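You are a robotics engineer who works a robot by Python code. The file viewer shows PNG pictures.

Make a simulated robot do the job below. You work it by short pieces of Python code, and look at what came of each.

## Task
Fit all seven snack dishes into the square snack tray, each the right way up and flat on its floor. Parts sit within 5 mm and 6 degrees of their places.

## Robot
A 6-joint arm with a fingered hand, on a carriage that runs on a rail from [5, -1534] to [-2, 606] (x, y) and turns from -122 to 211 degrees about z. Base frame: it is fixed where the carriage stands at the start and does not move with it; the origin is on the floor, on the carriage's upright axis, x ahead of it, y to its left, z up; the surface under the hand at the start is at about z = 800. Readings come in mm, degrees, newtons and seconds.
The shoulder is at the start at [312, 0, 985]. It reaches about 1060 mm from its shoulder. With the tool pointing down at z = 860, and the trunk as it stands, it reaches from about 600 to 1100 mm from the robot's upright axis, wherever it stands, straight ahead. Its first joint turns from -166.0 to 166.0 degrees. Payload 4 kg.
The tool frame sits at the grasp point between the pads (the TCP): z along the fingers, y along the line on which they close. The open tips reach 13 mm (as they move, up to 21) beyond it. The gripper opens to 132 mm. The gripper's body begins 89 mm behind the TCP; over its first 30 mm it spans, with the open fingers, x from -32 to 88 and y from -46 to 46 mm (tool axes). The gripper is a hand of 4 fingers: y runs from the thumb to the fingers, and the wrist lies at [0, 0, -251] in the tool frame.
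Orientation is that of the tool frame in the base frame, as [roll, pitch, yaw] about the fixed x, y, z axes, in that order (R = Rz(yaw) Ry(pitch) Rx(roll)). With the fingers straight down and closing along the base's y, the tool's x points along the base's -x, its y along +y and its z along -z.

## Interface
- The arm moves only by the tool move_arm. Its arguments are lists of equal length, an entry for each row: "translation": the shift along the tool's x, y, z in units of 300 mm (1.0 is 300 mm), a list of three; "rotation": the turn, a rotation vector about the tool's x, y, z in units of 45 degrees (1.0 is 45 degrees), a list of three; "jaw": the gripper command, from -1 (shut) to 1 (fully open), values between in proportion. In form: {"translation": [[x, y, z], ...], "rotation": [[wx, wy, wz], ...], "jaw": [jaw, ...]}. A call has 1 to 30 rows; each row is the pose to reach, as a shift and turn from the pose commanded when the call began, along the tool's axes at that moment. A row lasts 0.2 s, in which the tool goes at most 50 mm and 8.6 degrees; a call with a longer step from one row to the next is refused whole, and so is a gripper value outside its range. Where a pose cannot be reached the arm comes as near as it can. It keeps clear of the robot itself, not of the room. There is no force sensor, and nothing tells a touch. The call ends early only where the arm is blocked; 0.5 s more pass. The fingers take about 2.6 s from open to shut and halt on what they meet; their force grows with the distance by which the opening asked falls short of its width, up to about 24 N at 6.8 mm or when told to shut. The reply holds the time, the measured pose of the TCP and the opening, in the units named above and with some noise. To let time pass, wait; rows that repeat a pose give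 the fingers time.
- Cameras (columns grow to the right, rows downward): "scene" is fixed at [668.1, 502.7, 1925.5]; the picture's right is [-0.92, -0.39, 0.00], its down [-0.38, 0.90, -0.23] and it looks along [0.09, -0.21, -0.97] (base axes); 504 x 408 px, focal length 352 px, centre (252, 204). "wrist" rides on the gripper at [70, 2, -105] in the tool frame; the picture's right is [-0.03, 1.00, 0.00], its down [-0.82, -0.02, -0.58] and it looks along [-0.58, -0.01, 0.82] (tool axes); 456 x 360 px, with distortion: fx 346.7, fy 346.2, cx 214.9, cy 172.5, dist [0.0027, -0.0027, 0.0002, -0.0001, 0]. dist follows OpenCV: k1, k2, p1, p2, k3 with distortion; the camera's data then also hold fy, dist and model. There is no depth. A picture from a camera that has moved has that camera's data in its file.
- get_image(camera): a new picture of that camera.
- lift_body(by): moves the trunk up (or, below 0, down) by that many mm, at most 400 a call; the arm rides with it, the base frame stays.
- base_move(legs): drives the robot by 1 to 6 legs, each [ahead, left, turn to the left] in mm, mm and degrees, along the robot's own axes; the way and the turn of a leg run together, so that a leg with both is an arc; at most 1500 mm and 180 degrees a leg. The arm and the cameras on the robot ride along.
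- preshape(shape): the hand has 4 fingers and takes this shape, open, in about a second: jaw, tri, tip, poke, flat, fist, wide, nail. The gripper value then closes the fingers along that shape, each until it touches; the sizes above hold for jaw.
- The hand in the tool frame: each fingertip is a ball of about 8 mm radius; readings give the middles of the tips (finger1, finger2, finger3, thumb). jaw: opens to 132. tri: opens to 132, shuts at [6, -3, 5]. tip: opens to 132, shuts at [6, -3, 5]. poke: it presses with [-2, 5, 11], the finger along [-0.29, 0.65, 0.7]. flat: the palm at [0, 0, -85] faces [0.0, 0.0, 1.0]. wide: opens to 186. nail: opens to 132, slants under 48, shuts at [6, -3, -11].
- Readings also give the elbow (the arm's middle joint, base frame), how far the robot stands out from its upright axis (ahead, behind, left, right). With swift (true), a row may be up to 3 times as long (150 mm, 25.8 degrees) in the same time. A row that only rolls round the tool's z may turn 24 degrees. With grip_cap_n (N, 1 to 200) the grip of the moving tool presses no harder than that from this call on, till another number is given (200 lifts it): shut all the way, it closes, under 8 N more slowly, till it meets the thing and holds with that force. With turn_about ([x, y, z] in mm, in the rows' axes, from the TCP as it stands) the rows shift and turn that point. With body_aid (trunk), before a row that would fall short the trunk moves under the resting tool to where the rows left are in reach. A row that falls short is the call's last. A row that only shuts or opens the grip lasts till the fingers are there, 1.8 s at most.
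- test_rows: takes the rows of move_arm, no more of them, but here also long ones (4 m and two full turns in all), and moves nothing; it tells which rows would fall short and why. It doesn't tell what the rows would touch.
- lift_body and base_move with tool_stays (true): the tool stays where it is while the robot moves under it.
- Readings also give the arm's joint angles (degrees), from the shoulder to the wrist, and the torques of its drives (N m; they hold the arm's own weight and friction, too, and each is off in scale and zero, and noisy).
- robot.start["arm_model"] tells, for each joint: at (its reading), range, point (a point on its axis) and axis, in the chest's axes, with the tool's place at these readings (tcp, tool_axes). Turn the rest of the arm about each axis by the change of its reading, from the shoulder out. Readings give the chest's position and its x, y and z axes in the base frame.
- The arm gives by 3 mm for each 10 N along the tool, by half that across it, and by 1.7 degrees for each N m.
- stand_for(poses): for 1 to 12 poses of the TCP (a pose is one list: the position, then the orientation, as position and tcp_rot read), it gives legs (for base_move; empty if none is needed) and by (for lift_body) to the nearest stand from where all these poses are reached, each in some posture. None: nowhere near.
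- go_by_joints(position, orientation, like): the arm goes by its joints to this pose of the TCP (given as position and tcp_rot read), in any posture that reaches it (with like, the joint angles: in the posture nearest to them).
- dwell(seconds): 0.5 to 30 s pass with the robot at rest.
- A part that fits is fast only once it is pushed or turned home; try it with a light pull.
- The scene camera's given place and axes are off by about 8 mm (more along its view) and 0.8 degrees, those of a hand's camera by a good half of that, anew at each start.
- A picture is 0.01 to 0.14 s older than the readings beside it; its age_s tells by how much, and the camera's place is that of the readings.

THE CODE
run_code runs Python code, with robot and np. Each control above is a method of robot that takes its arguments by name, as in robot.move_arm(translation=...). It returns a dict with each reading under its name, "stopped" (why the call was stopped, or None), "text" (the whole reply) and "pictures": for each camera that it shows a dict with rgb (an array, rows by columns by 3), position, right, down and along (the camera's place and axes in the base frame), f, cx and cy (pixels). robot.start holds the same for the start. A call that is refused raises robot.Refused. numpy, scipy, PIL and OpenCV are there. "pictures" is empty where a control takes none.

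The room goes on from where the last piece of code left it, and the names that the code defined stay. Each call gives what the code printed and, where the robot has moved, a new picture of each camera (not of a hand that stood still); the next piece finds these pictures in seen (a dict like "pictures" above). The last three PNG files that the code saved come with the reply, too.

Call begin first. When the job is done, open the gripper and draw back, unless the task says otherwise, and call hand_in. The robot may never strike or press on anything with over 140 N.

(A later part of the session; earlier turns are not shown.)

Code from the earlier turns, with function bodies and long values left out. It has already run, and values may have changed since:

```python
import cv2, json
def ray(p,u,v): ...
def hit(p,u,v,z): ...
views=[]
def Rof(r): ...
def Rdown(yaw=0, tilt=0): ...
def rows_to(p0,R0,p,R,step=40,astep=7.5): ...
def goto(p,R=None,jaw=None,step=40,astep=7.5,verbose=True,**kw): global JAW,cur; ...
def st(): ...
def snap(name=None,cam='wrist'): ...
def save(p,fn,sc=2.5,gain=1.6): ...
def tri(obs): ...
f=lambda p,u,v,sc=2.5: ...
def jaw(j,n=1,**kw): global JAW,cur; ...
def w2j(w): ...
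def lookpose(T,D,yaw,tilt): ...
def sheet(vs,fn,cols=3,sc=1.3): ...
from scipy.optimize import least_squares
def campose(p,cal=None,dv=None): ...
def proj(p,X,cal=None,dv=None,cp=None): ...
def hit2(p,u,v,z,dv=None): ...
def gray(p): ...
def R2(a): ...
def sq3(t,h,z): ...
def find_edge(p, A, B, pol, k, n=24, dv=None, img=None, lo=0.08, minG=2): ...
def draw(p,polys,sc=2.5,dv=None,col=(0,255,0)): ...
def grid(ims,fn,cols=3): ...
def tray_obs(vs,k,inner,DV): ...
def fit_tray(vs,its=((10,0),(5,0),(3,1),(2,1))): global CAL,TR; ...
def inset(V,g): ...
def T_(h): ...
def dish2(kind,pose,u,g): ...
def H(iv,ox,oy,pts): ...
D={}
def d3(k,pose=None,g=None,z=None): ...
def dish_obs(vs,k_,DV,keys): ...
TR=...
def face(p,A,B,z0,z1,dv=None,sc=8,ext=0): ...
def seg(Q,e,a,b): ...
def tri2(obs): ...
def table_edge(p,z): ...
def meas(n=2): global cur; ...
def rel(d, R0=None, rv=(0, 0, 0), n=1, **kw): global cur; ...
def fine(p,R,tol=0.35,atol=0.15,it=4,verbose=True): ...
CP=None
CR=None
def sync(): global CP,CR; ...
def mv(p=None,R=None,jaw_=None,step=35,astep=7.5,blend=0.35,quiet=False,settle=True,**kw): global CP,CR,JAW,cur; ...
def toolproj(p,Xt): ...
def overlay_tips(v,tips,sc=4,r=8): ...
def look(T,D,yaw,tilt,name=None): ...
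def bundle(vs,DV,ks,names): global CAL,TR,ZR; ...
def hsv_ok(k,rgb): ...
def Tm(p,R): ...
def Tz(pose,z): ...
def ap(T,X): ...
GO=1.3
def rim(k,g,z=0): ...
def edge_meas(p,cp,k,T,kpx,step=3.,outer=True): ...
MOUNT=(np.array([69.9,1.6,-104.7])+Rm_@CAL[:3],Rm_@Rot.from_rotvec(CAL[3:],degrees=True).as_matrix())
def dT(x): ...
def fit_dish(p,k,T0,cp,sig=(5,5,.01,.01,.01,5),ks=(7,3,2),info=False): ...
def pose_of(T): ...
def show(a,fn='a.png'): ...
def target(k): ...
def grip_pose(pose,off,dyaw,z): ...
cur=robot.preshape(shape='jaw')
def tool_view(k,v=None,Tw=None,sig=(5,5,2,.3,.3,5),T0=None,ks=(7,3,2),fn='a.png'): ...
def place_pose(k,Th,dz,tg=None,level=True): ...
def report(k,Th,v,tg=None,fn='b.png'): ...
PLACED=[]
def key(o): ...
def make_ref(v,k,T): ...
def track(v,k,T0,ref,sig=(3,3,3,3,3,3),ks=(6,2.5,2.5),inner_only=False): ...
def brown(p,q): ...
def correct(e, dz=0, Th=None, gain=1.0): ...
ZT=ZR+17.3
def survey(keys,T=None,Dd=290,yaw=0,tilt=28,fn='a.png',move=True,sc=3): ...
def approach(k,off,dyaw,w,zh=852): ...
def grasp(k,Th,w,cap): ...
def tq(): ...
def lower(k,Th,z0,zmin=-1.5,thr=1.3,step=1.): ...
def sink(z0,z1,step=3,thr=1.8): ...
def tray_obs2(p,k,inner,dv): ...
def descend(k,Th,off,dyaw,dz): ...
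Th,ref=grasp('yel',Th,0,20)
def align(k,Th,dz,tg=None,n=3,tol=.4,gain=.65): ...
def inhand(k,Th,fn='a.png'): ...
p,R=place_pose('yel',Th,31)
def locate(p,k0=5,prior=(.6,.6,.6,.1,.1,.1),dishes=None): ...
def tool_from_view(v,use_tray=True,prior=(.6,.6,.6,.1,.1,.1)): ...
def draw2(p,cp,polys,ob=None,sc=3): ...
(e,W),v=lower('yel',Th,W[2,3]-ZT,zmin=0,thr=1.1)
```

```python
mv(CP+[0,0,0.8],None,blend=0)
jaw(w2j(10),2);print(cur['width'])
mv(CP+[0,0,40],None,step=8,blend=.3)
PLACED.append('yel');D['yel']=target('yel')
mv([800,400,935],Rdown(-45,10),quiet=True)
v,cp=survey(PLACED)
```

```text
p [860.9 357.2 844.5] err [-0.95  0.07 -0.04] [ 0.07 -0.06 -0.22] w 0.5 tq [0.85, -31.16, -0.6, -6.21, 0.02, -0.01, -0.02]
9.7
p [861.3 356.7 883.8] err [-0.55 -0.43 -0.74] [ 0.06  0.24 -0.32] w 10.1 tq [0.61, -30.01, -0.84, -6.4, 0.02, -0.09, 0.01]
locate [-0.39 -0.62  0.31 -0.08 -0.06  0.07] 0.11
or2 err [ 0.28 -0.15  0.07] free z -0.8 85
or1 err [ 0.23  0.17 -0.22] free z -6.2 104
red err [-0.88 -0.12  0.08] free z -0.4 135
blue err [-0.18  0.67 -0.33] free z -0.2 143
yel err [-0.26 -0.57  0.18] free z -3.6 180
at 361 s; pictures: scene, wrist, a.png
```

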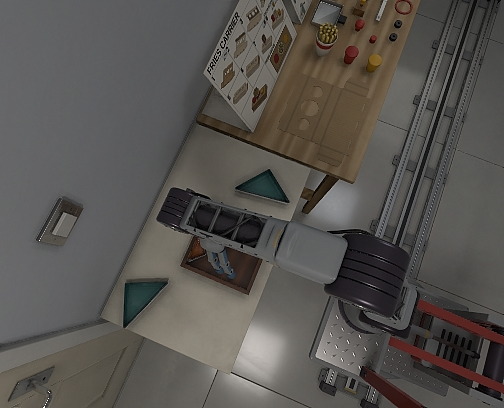

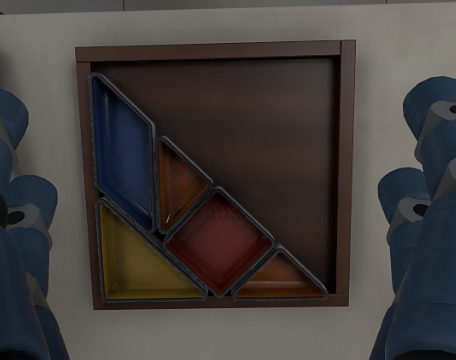

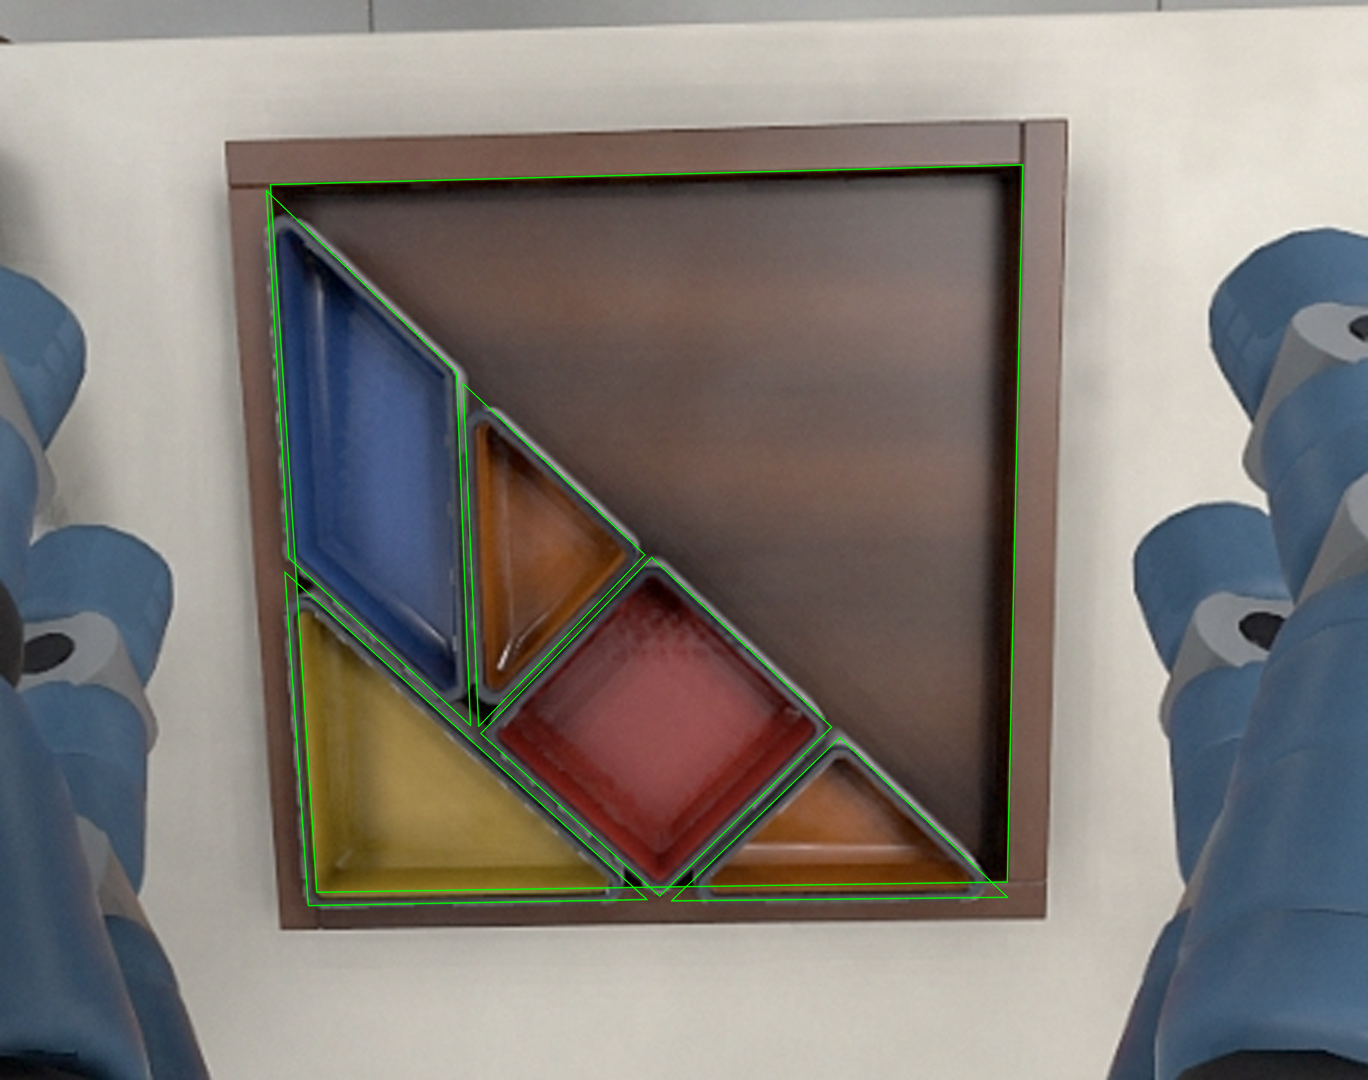

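```python
OFFG=(0,-100/3+2.55)
Th,v=approach('big1',OFFG,180,14,zh=852)
Tw=Tm(CP,CR)@Th;print(pose_of(Tw),Tw[2,3],cur['joint angles'])
```

```text
p [727.8 237.7 905.4] err [-1.68  2.16  0.4 ] [0.16 0.32 0.21] w 18.0 tq [0.58, -22.27, -0.92, -5.77, -0.05, -0.08, 0.0]
p [729.  234.  851.3] err [-0.48 -1.54 -0.7 ] [ 0.31 -0.06  0.11] w 12.7 tq [0.62, -24.64, -1.0, -5.39, 0.0, -0.06, -0.01]
  fit big1 x [-1.25  1.15  0.45  0.06 -0.07  0.13] sd [0.05 0.03 0.22 0.21 0.22 0.04] n [90 44 34] med 0.53
  in tool [ -1.81 -30.6   26.28] euler(flipped) [   0.36   -0.17 -179.98]
[ 735.    204.86 -172.64] 825.3777866415564 [24.2, 20.8, 0.0, 119.7, 0.4, 39.5, -121.7]
at 365 s; pictures: scene, wrist, a.png
```

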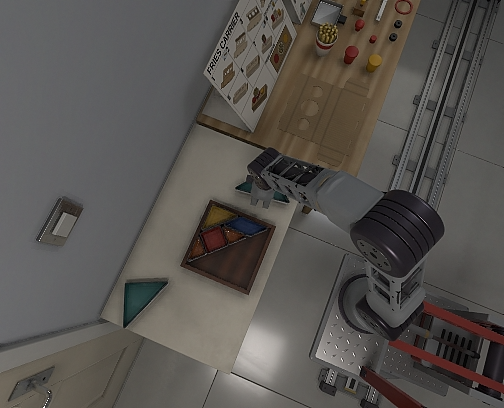

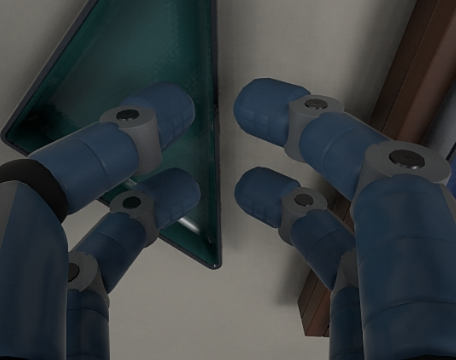

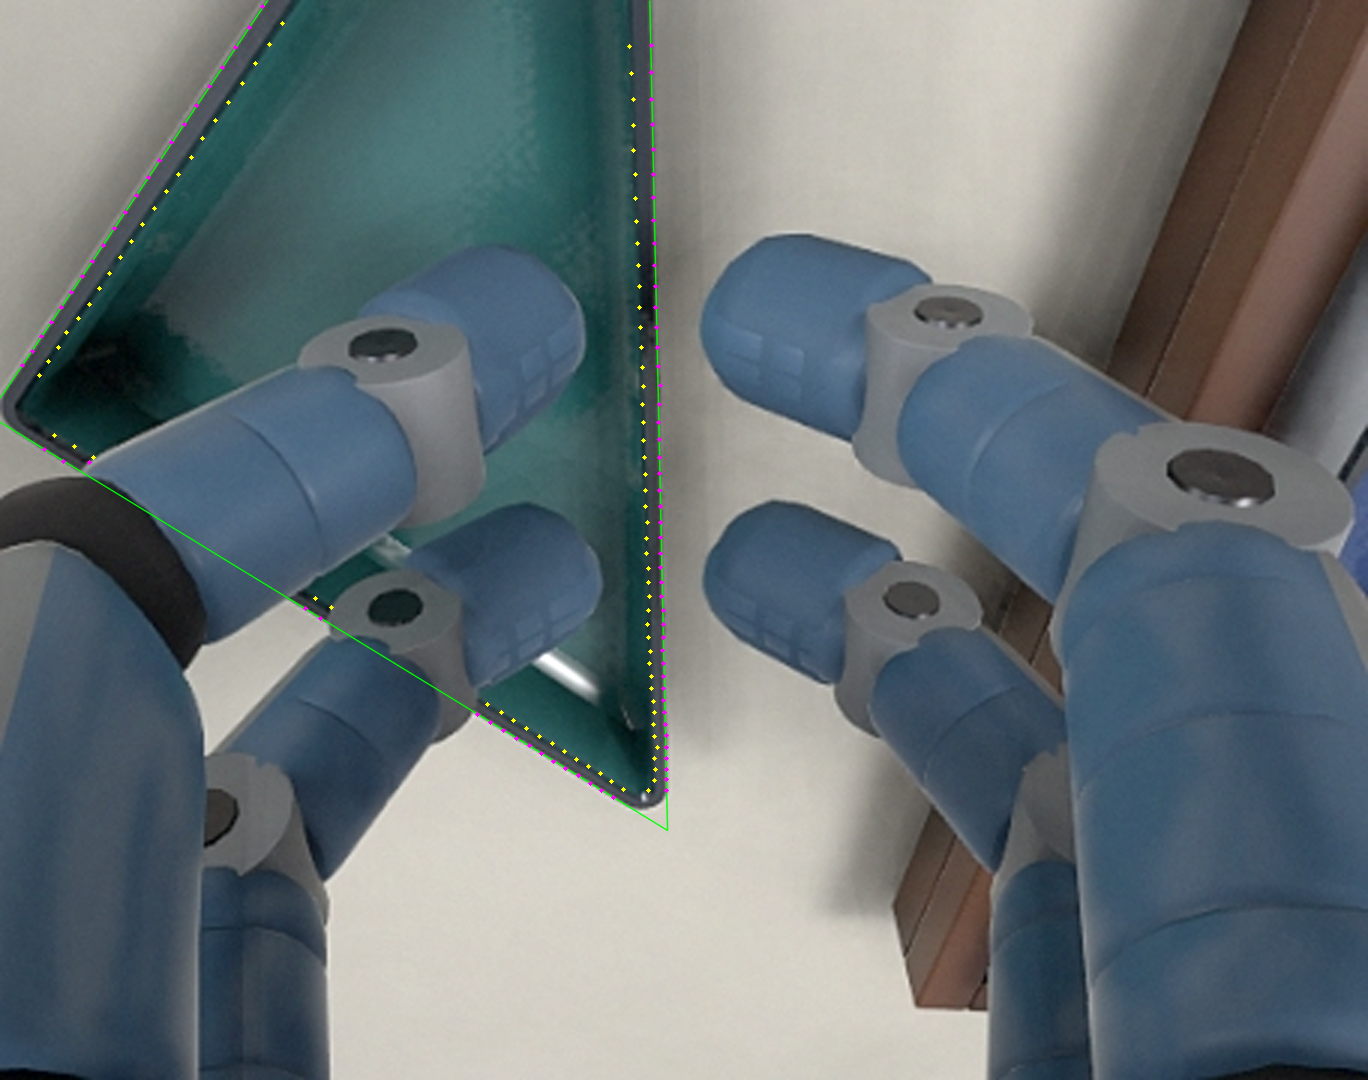

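```python
Th0,v=descend('big1',Th,OFFG,180,0.8)
Th,ref=grasp('big1',Th0,0,30)
mv(CP+[0,0,12],None,step=4,blend=0)
v=snap();T1=track(v,'big1',Th,ref,sig=(3,3,3,6,3,3))
robot.dwell(seconds=3)
v=snap();T1=track(v,'big1',Th,ref,sig=(3,3,3,6,3,3))
T2,_=tool_view('big1',v=v,T0=T1,sig=(3,3,3,3,3,3),fn=None)
show(draw2(v,MOUNT,[ap(Th,rim('big1',GO))]))
```

```text
p [733.9 236.6 826.9] err [2.84 1.21 1.21] [-0.2  -0.03  0.04] w 12.7 tq [0.54, -25.66, -0.78, -5.0, 0.0, -0.07, -0.03]
  fit big1 x [-0.77 -1.23  0.42  0.   -0.    0.03] sd [0.04 0.03 0.07 0.01 0.01 0.03] n [79 26 36] med 0.85
  in tool [  2.22 -30.38   2.18] euler(flipped) [ -0.2   -0.   179.98]
0.0 [[18.3, 8.4, 4.8], [-18.3, 7.5, 4.8], [-17.9, -6.7, 5.2], [18.4, -6.4, 4.6]]
  fit big1 x [ 0.14 -0.87  0.95 -0.    0.   -0.48] sd [0.04 0.03 0.08 0.05 0.05 0.03] n [60 26 32] med 0.82
  in tool [  2.36 -29.51   1.22] euler(flipped) [ -0.2    0.   179.51]
p [733.1 234.6 837.9] err [ 1.47 -1.03 -0.04] [-0.06 -0.01  0.03] w 0.0 tq [0.7, -25.62, -0.83, -5.58, -0.03, -0.08, -0.02]
  track [-0.   -0.06  0.11 -1.23 -0.32 -0.17] sd [0.11 0.03 0.37 0.38 0.4  0.04] [59 26 32] 0.16
  track [ 0.05 -0.08  0.02 -1.16 -0.19 -0.16] sd [0.12 0.03 0.39 0.41 0.42 0.03] [58 26 32] 0.12
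  fit big1 x [ 0.06 -0.04  0.01 -0.04  0.08  0.03] sd [0.14 0.03 0.47 0.48 0.5  0.04] n [60 26 32] med 0.59
  in tool [  2.48 -29.39   1.19] euler(flipped) [ -1.4   -0.11 179.37]
at 373 s; pictures: scene, wrist, b.png, a.png
```

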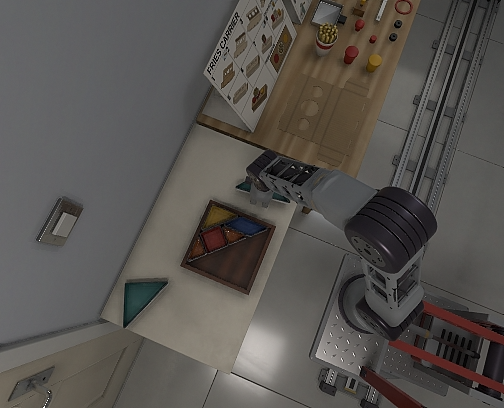

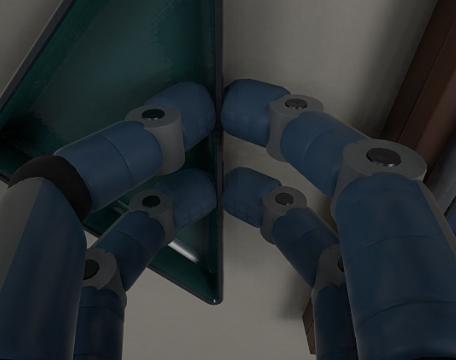

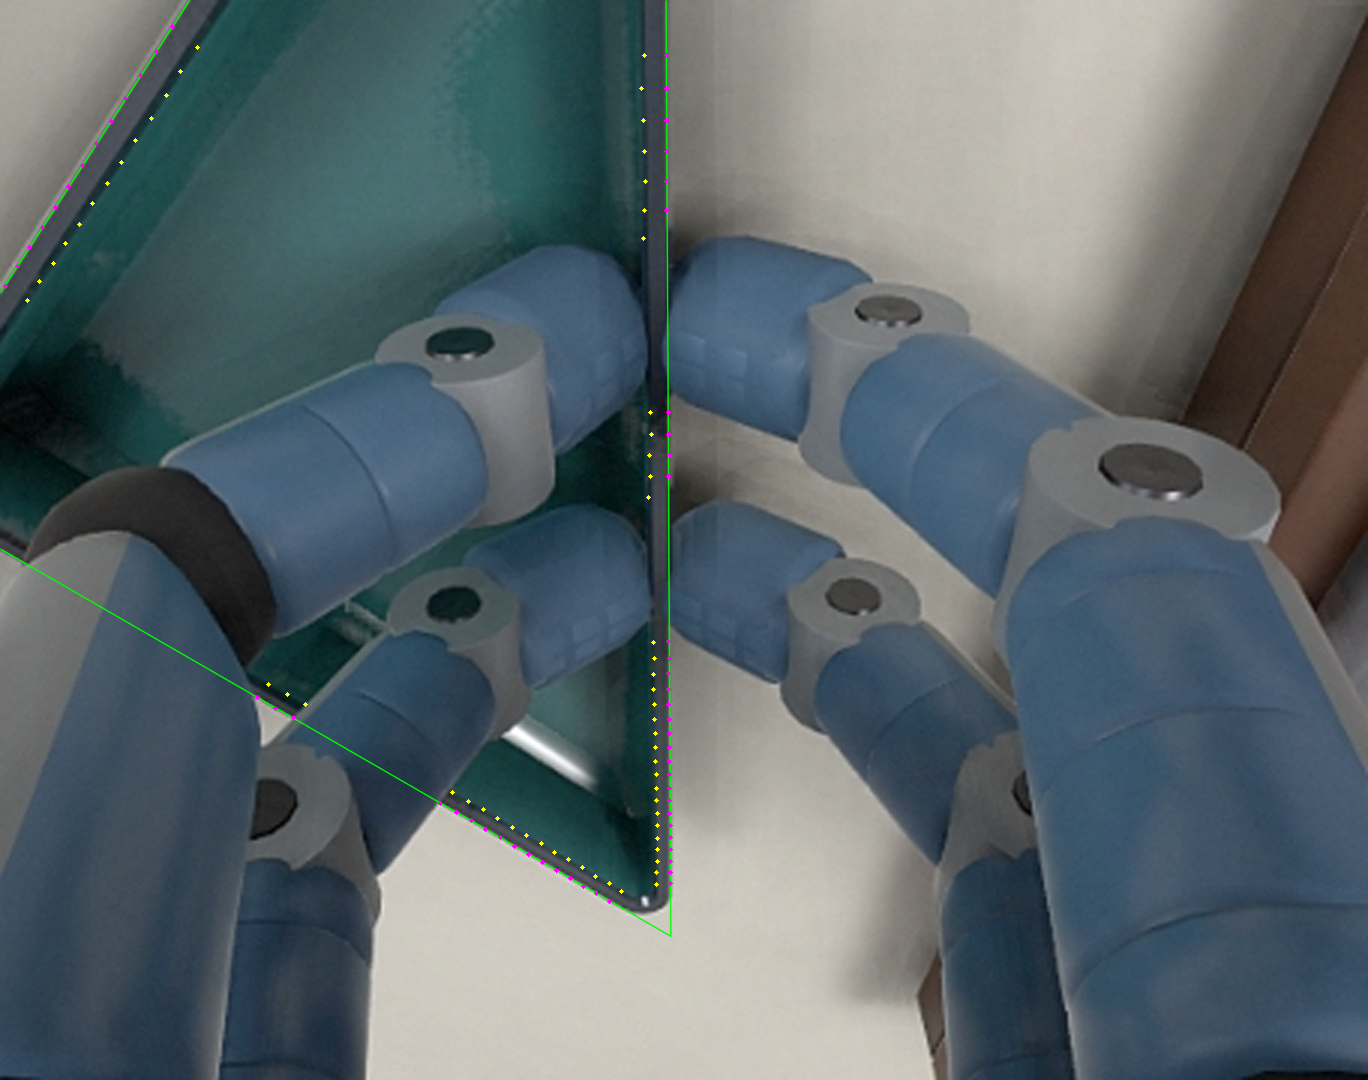

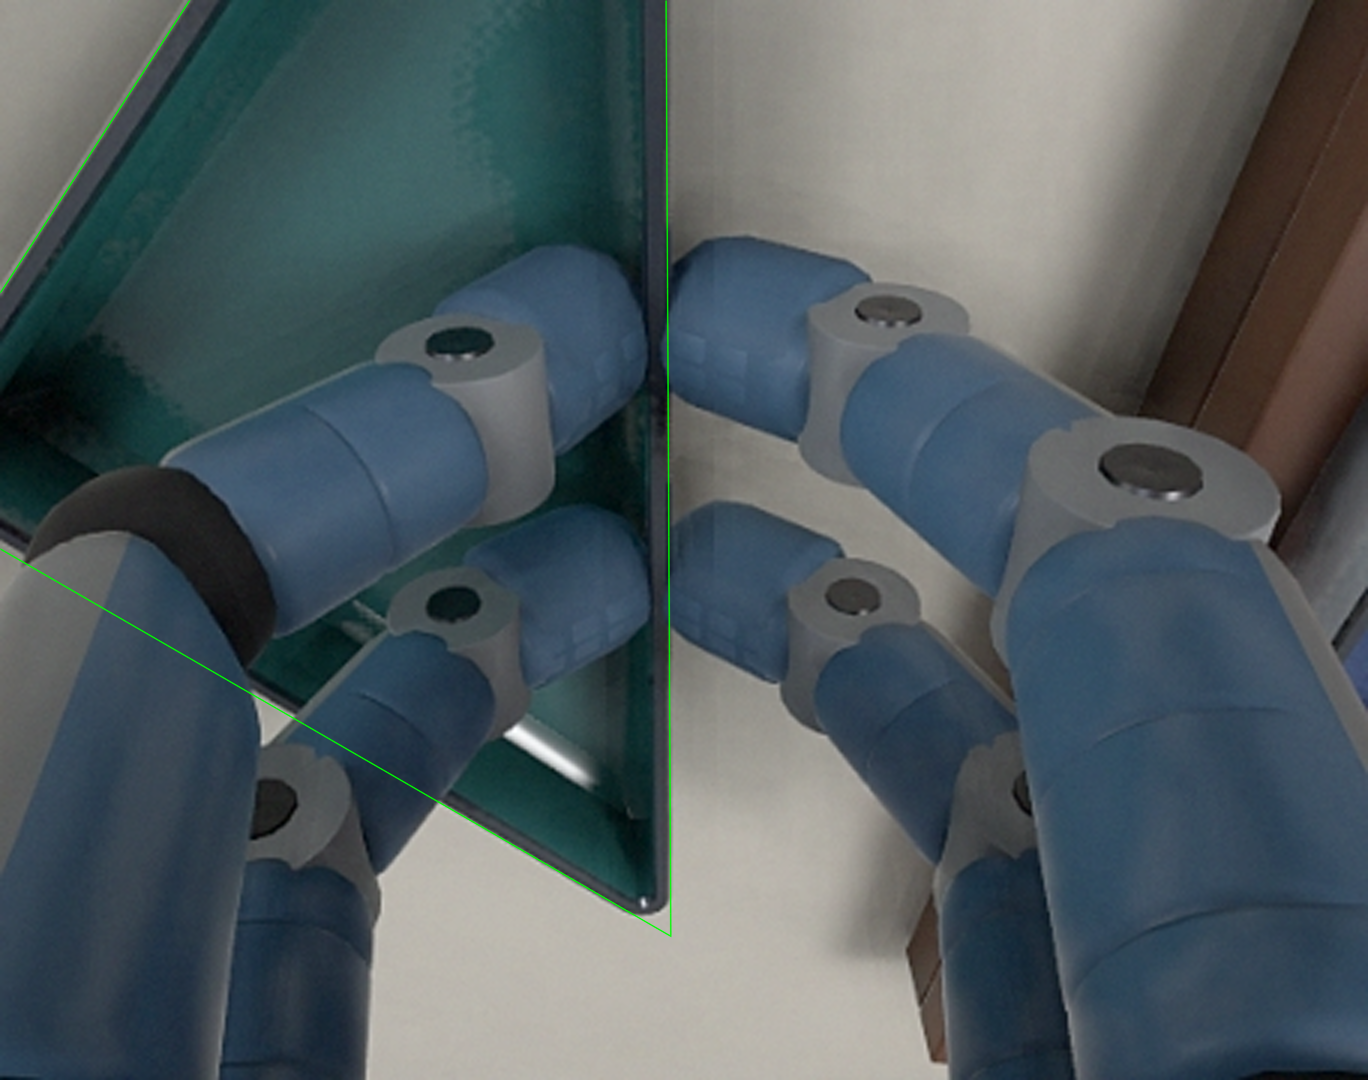

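```python
Th=T2;ref=make_ref(v,'big1',Th)
tgA=target('big1')+[0.1,0.4,0]
mv(CP+[0,0,66],None,step=12)
p,R=place_pose('big1',Th,60,tgA);mv(p,R,step=20,astep=5,blend=.6)
p,R=place_pose('big1',Th,32,tgA);mv(p,R,step=10)
e,W=align('big1',Th,31,tgA,n=2,tol=.5);inhand('big1',Th);track(views[-1],'big1',Th,ref,sig=(1,1,1,2,1,1))
```

```text
p [733.2 235.2 903.9] err [ 1.57 -0.43 -0.04] [-0.06 -0.01  0.03] w 0.0 tq [0.64, -23.63, -1.01, -6.79, 0.0, -0.15, 0.0]
p [767.  520.3 902.7] err [1.1  0.61 0.51] [0.1  0.1  0.11] w 0.0 tq [0.8, -24.68, -0.87, -6.43, 0.03, -0.04, -0.05]
p [765.7 520.6 873.4] err [-0.2   0.91 -0.79] [-0.3  -0.01 -0.39] w 0.0 tq [0.79, -25.59, -0.94, -6.38, -0.09, -0.04, -0.1]
  locate [-0.09 -0.22  0.06  0.03 -0.01  0.01] [(0, 0, 3), (0, 1, 26)] 0.06
  dish err [ 0.52  0.51 -0.41] z above seat 30.65 tilt [0.13 0.04] tool [766.64 520.18 872.77]
  locate [ 0.36  0.01 -0.03 -0.    0.03 -0.  ] [(0, 0, 3), (0, 1, 25)] 0.07
  dish err [ 0.62 -0.35  0.09] z above seat 31.56 tilt [0.19 0.02] tool [766.47 519.35 873.65]
  locate [ 0.14 -0.16  0.03  0.02  0.01  0.  ] [(0, 0, 3), (0, 1, 26)] 0.09
  dish err [-0.04  0.14  0.08] z above seat 30.68 tilt [0.06 0.05] tool [765.82 519.83 872.84]
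  track [-0.41  0.23  0.53 -1.96 -1.14 -0.13] sd [0.21 0.05 0.73 0.74 0.75 0.05] [44 13 24] 0.12
at 383 s; pictures: scene, wrist, b.png, a.png
```

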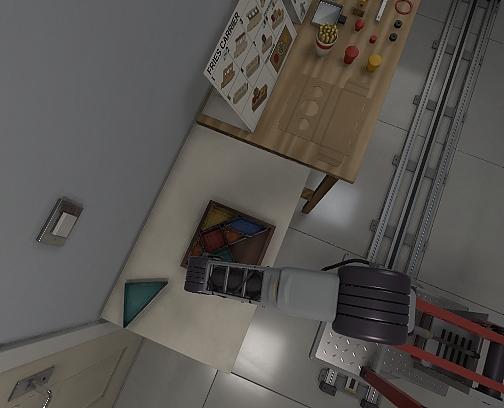

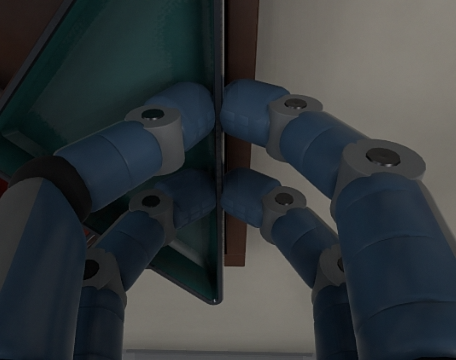

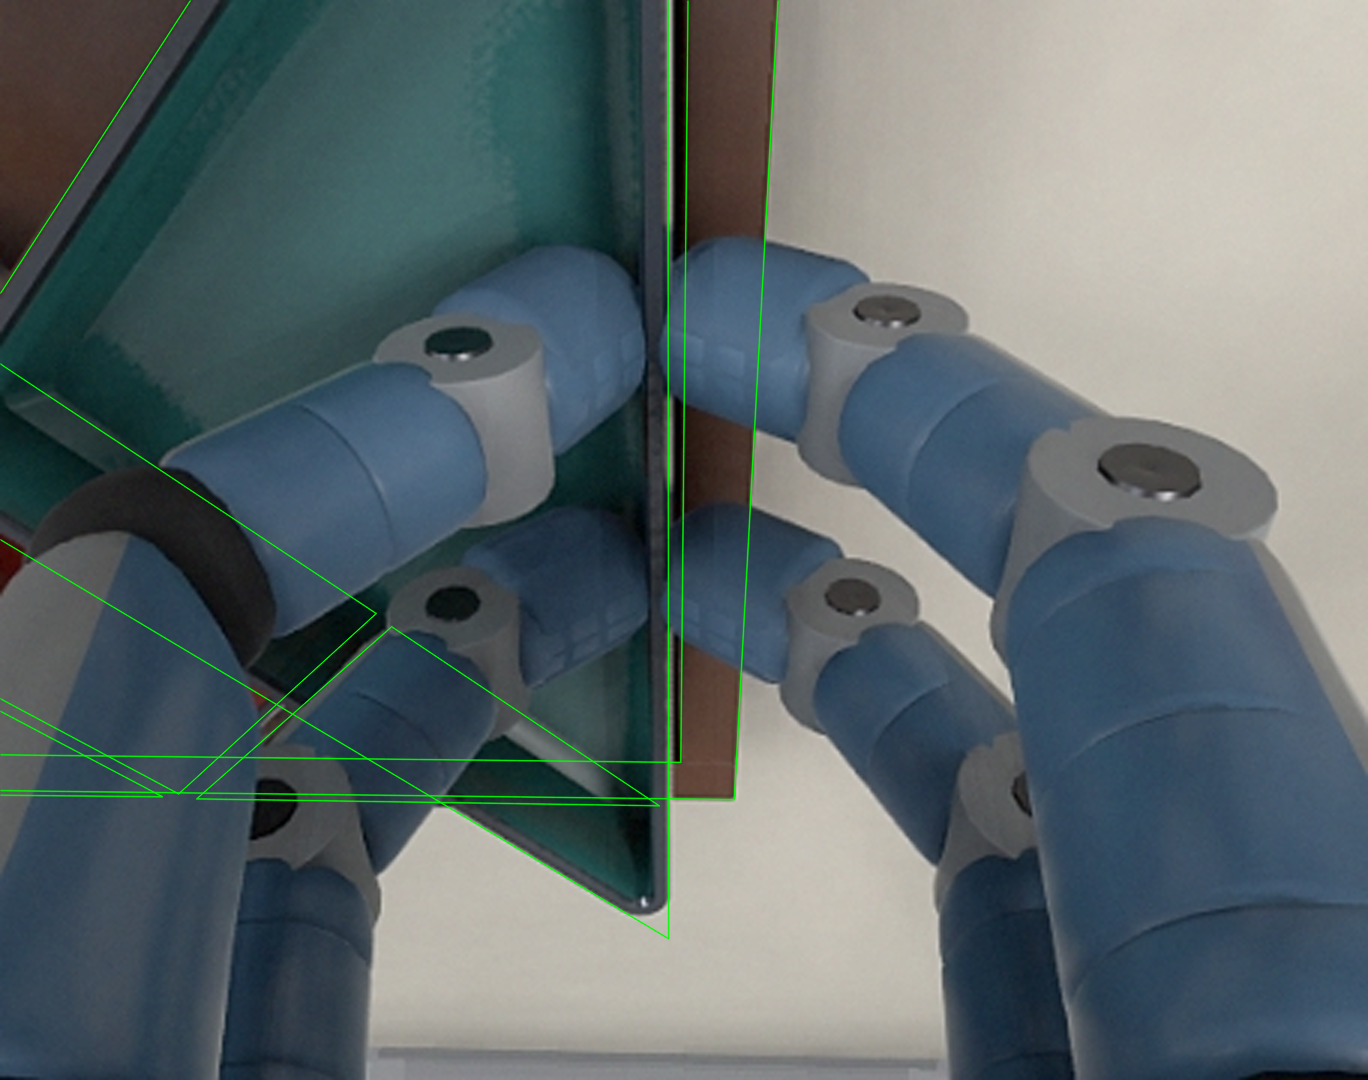

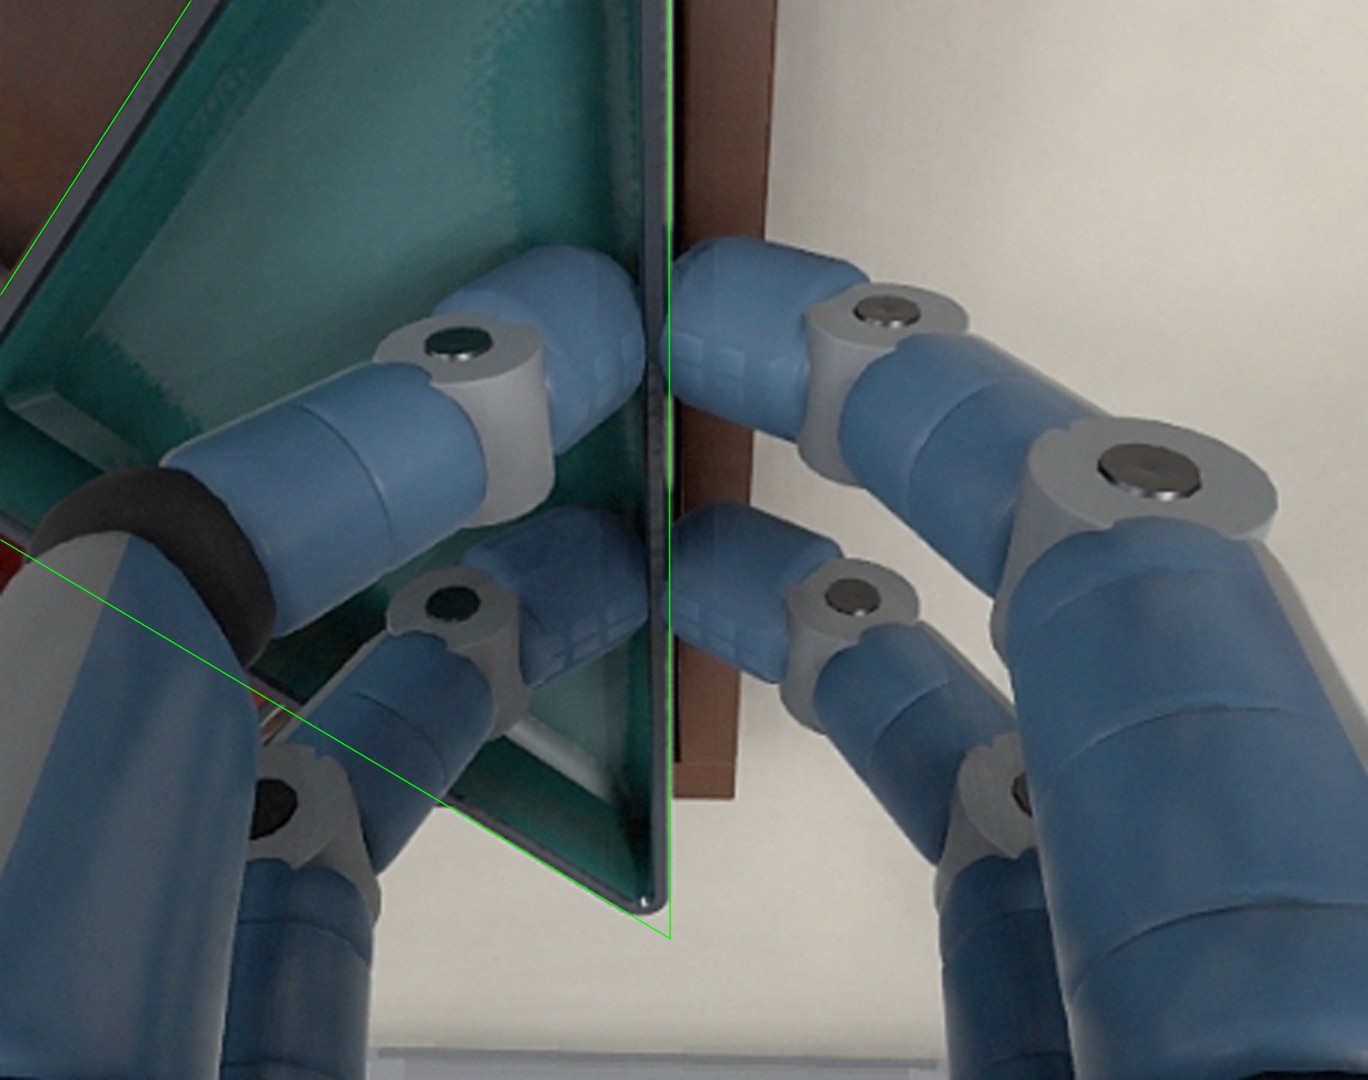

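```python
mv(CP+[0,-.3,0],None,blend=0,quiet=True)
tgA=target('big1')+[0.0,0.0,0]
sink(31,17)
e,W=align('big1',Th,17,tgA,n=2,tol=.5)
sink(17,7,step=2)
e,W=align('big1',Th,7,tgA,n=1,tol=.5);inhand('big1',Th);track(views[-1],'big1',Th,ref,sig=(1,1,1,2,1,1))
```

```text
dz 28 read [765.0, 518.3, 871.3] tq [0.49, -25.64, -0.61, -6.41, -0.06, 0.0, -0.03] 0.0
   dz 25 read [764.3, 518.2, 868.8] tq [0.77, -25.21, -0.78, -6.28, -0.06, -0.06, -0.05] 0.0
   dz 22 read [765.1, 518.5, 866.2] tq [0.74, -25.28, -1.07, -6.16, -0.06, -0.06, -0.06] 0.0
   dz 19 read [766.6, 519.0, 860.7] tq [1.16, -26.06, -0.78, -6.12, -0.05, -0.04, -0.04] 0.0
   dz 17 read [766.9, 519.6, 859.4] tq [0.6, -25.72, -0.8, -5.75, -0.04, -0.07, -0.03] 0.0
  locate [-0.1  -0.7   0.16  0.04  0.03 -0.05] [(0, 0, 3), (0, 1, 28), ('or1', 7)] 0.11
  dish err [-0.65 -0.07  0.06] z above seat 16.48 tilt [0.09 0.14] tool [765.11 519.23 858.63]
  locate [-0.04 -0.56  0.14  0.04  0.04 -0.05] [(0, 0, 3), (0, 1, 28), ('or1', 7)] 0.11
  dish err [-0.17  0.34  0.06] z above seat 17.06 tilt [0.12 0.02] tool [765.6  519.63 859.19]
   dz 15 read [767.1, 519.8, 857.7] tq [1.05, -26.16, -0.66, -6.01, -0.04, 0.02, -0.02] 0.0
   dz 13 read [767.2, 520.2, 855.3] tq [0.9, -25.99, -0.86, -5.69, 0.0, -0.01, -0.04] 0.0
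   dz 11 read [764.5, 518.9, 853.9] tq [0.68, -25.96, -0.95, -6.08, -0.06, -0.07, -0.06] 0.0
   dz 9 read [765.3, 518.1, 852.3] tq [0.94, -26.26, -0.89, -6.11, -0.09, -0.04, -0.06] 0.0
   dz 7 read [765.7, 520.0, 849.4] tq [0.62, -25.81, -0.62, -5.92, -0.08, -0.06, -0.01] 0.0
  locate [ 0.12 -0.14  0.24 -0.02 -0.    0.03] [(0, 0, 3), (0, 1, 30), ('or1', 25)] 0.14
  dish err [-0.48  0.09  0.11] z above seat 6.27 tilt [0.15 0.05] tool [765.26 519.38 848.39]
  track [-0.46  0.37  0.8  -3.41 -1.55 -0.18] sd [0.35 0.06 0.94 0.85 0.98 0.07] [53 13 13] 0.25
at 395 s; pictures: scene, wrist, b.png, a.png
```

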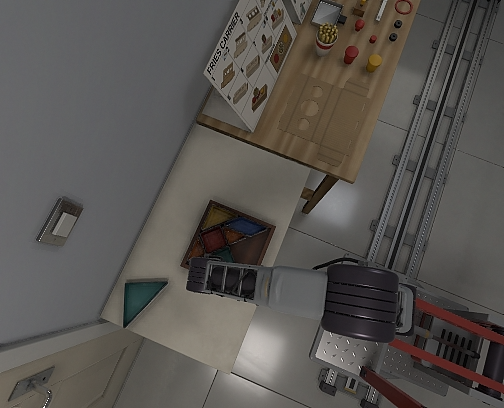

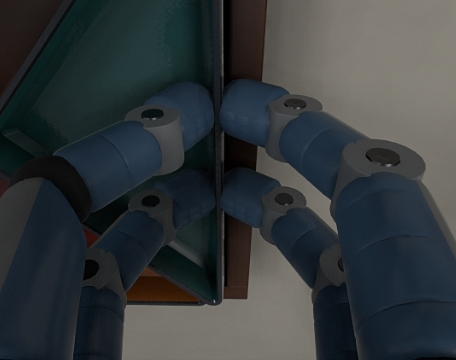

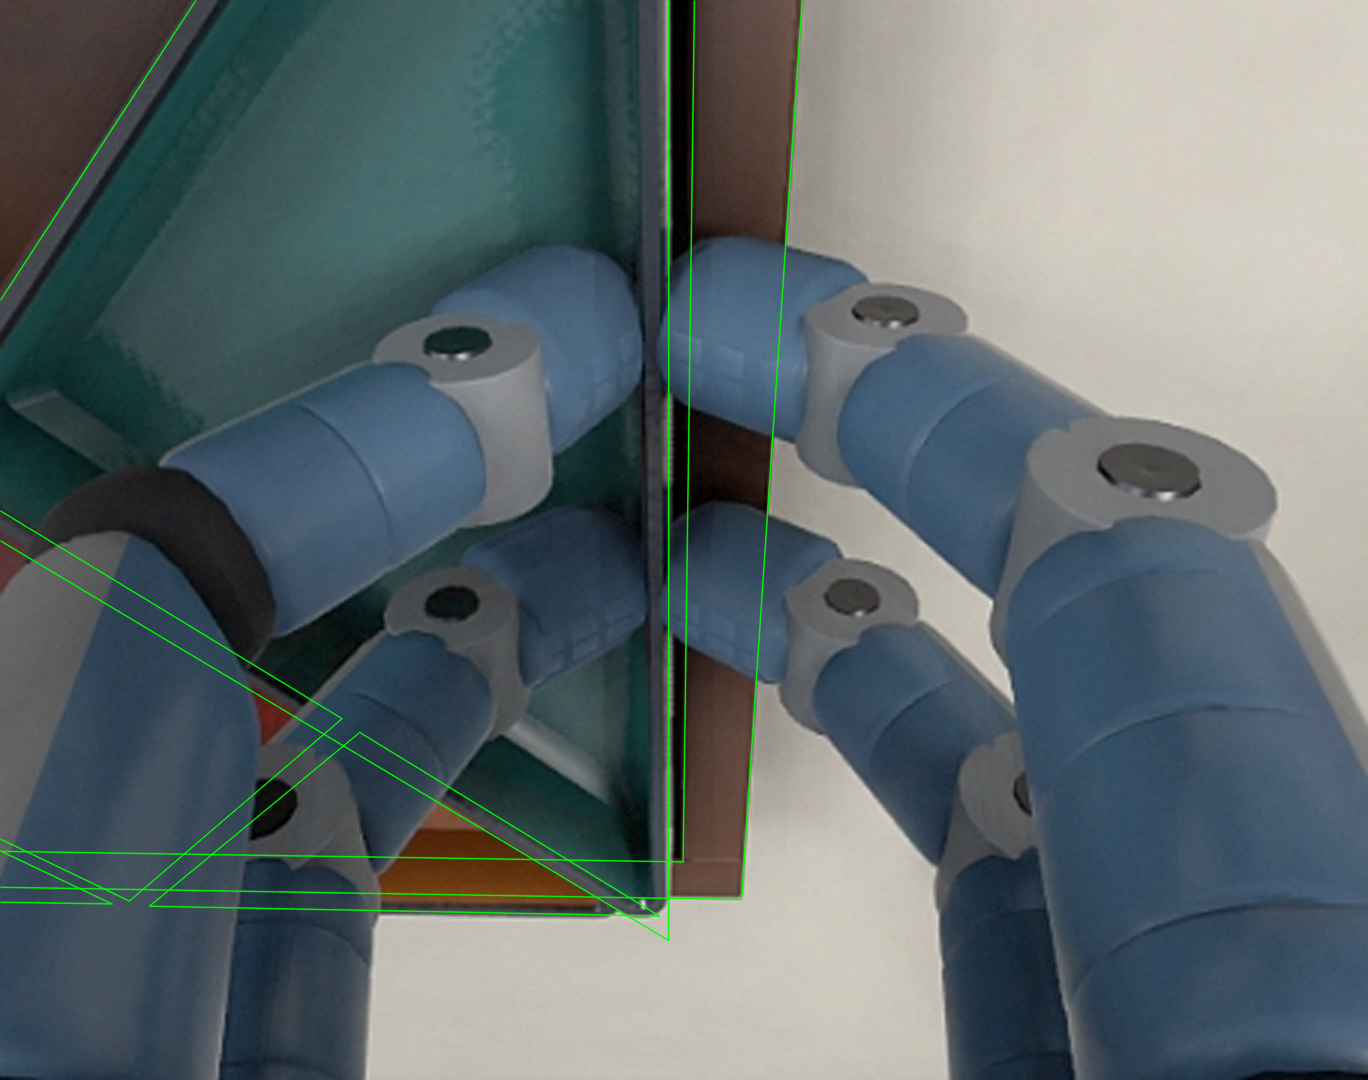

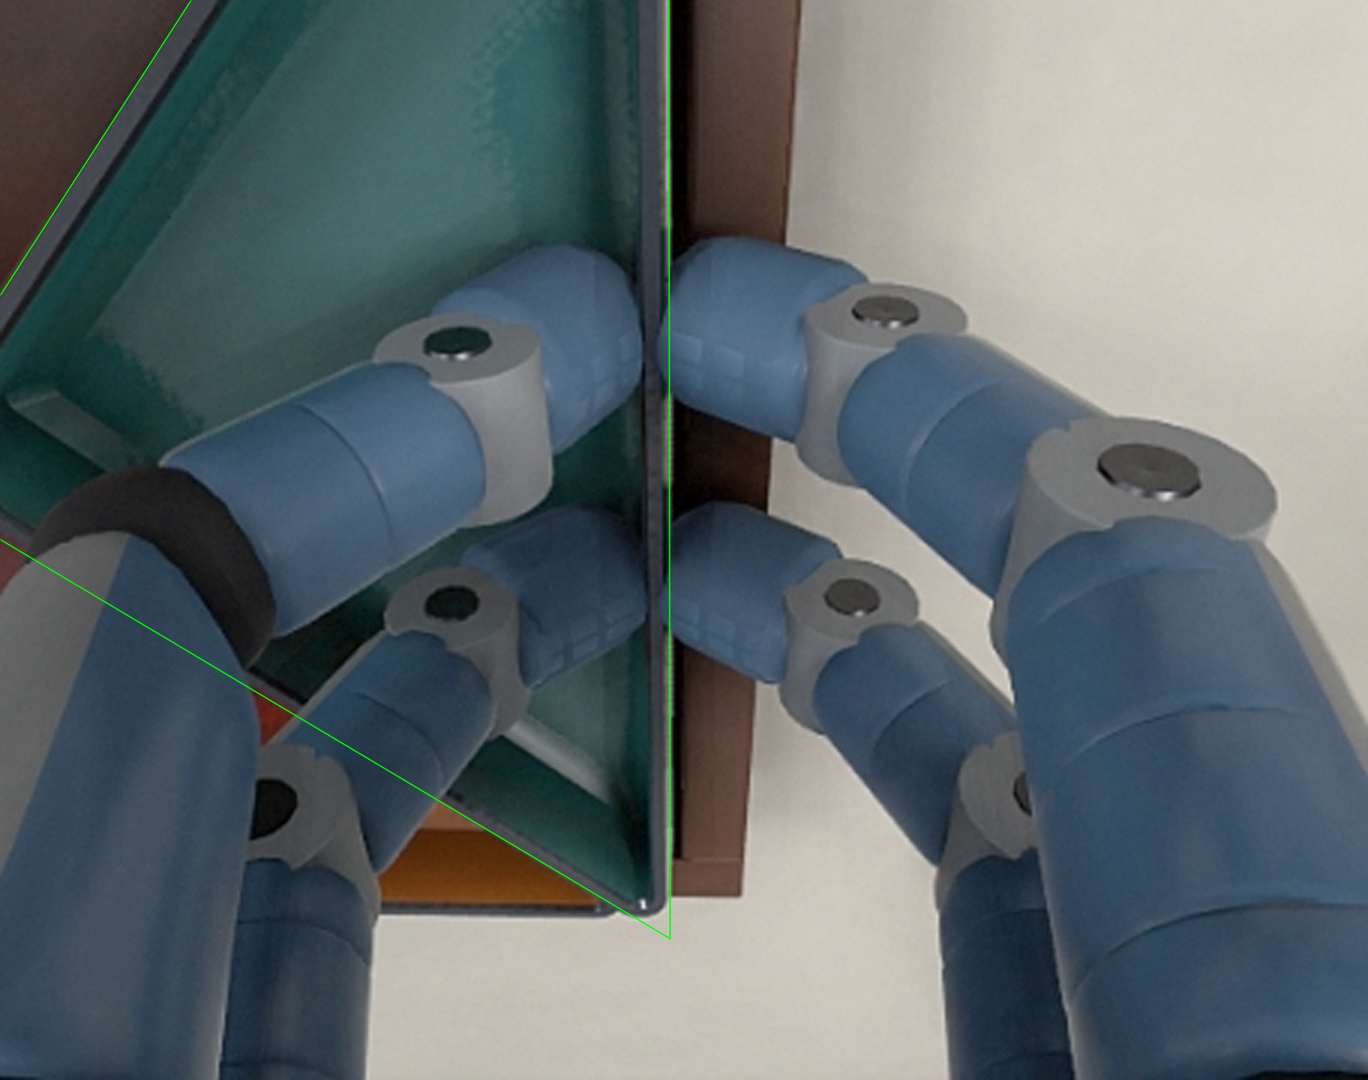

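```python
mv(CP+[.5,.5,-1.5],None,blend=0,quiet=True)
(e,W),v=lower('big1',Th,4.8,zmin=-.5,thr=1.1);inhand('big1',Th,'c.png')
if W[2,3]-ZT<3:
    mv(CP+[0,0,0.8],None,blend=0)
    jaw(w2j(11),2);print(cur['width'])
    mv(CP+[0,0,40],None,step=8,blend=.3)
    PLACED.append('big1');D['big1']=target('big1')
    v,cp=survey(PLACED)
```

```text
dz 3.8 read z 846.8 tq [1.11, -26.24, -1.17, -5.77, -0.06, -0.07, -0.06] 0.0
   dz 2.8 read z 846.5 tq [0.94, -26.26, -0.62, -5.84, -0.07, -0.02, -0.02] 0.0
   dz 1.8 read z 846.3 tq [0.37, -25.93, -0.69, -5.99, -0.01, -0.04, -0.04] 0.0
   dz 0.8 read z 844.2 tq [0.7, -26.23, -0.65, -5.88, -0.07, -0.05, -0.06] 0.0
   dz -0.2 read z 844.3 tq [0.86, -24.43, -0.85, -4.87, -0.06, 0.08, -0.08] 0.0
  locate [ 0.44 -0.23  0.23 -0.01  0.04  0.  ] [(0, 0, 4), (0, 1, 31), ('or1', 26)] 0.1
  dish err [0.73 0.74 0.07] z above seat 0.97 tilt [0.16 0.01] tool [766.5  520.03 843.08]
p [765.9 520.1 844.9] err [-0.02 -0.05  0.48] [-0.09 -0.1  -0.03] w 0.0 tq [0.54, -26.36, -0.6, -5.68, -0.05, -0.11, -0.02]
12.5
p [765.5 520.4 884.4] err [-0.42  0.25 -0.02] [-0.19 -0.1  -0.03] w 12.3 tq [0.83, -23.27, -1.11, -5.63, 0.03, -0.09, -0.05]
locate [ 1.89  0.19 -1.13 -0.09  0.02 -0.01] 0.09
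or2 err [ 0.29 -0.06  0.  ] free z -1.9 88
or1 err [ 0.18  0.29 -0.18] free z -1.9 87
red err [-0.94  0.01  0.2 ] free z -0.1 130
blue err [-0.32  0.63 -0.29] free z -0.5 138
yel err [-0.3  -0.56  0.21] free z -2.6 179
big1 err [ 0.28 -0.34  0.77] free z 0.0 181
at 408 s; pictures: scene, wrist, b.png, c.png, a.png
```

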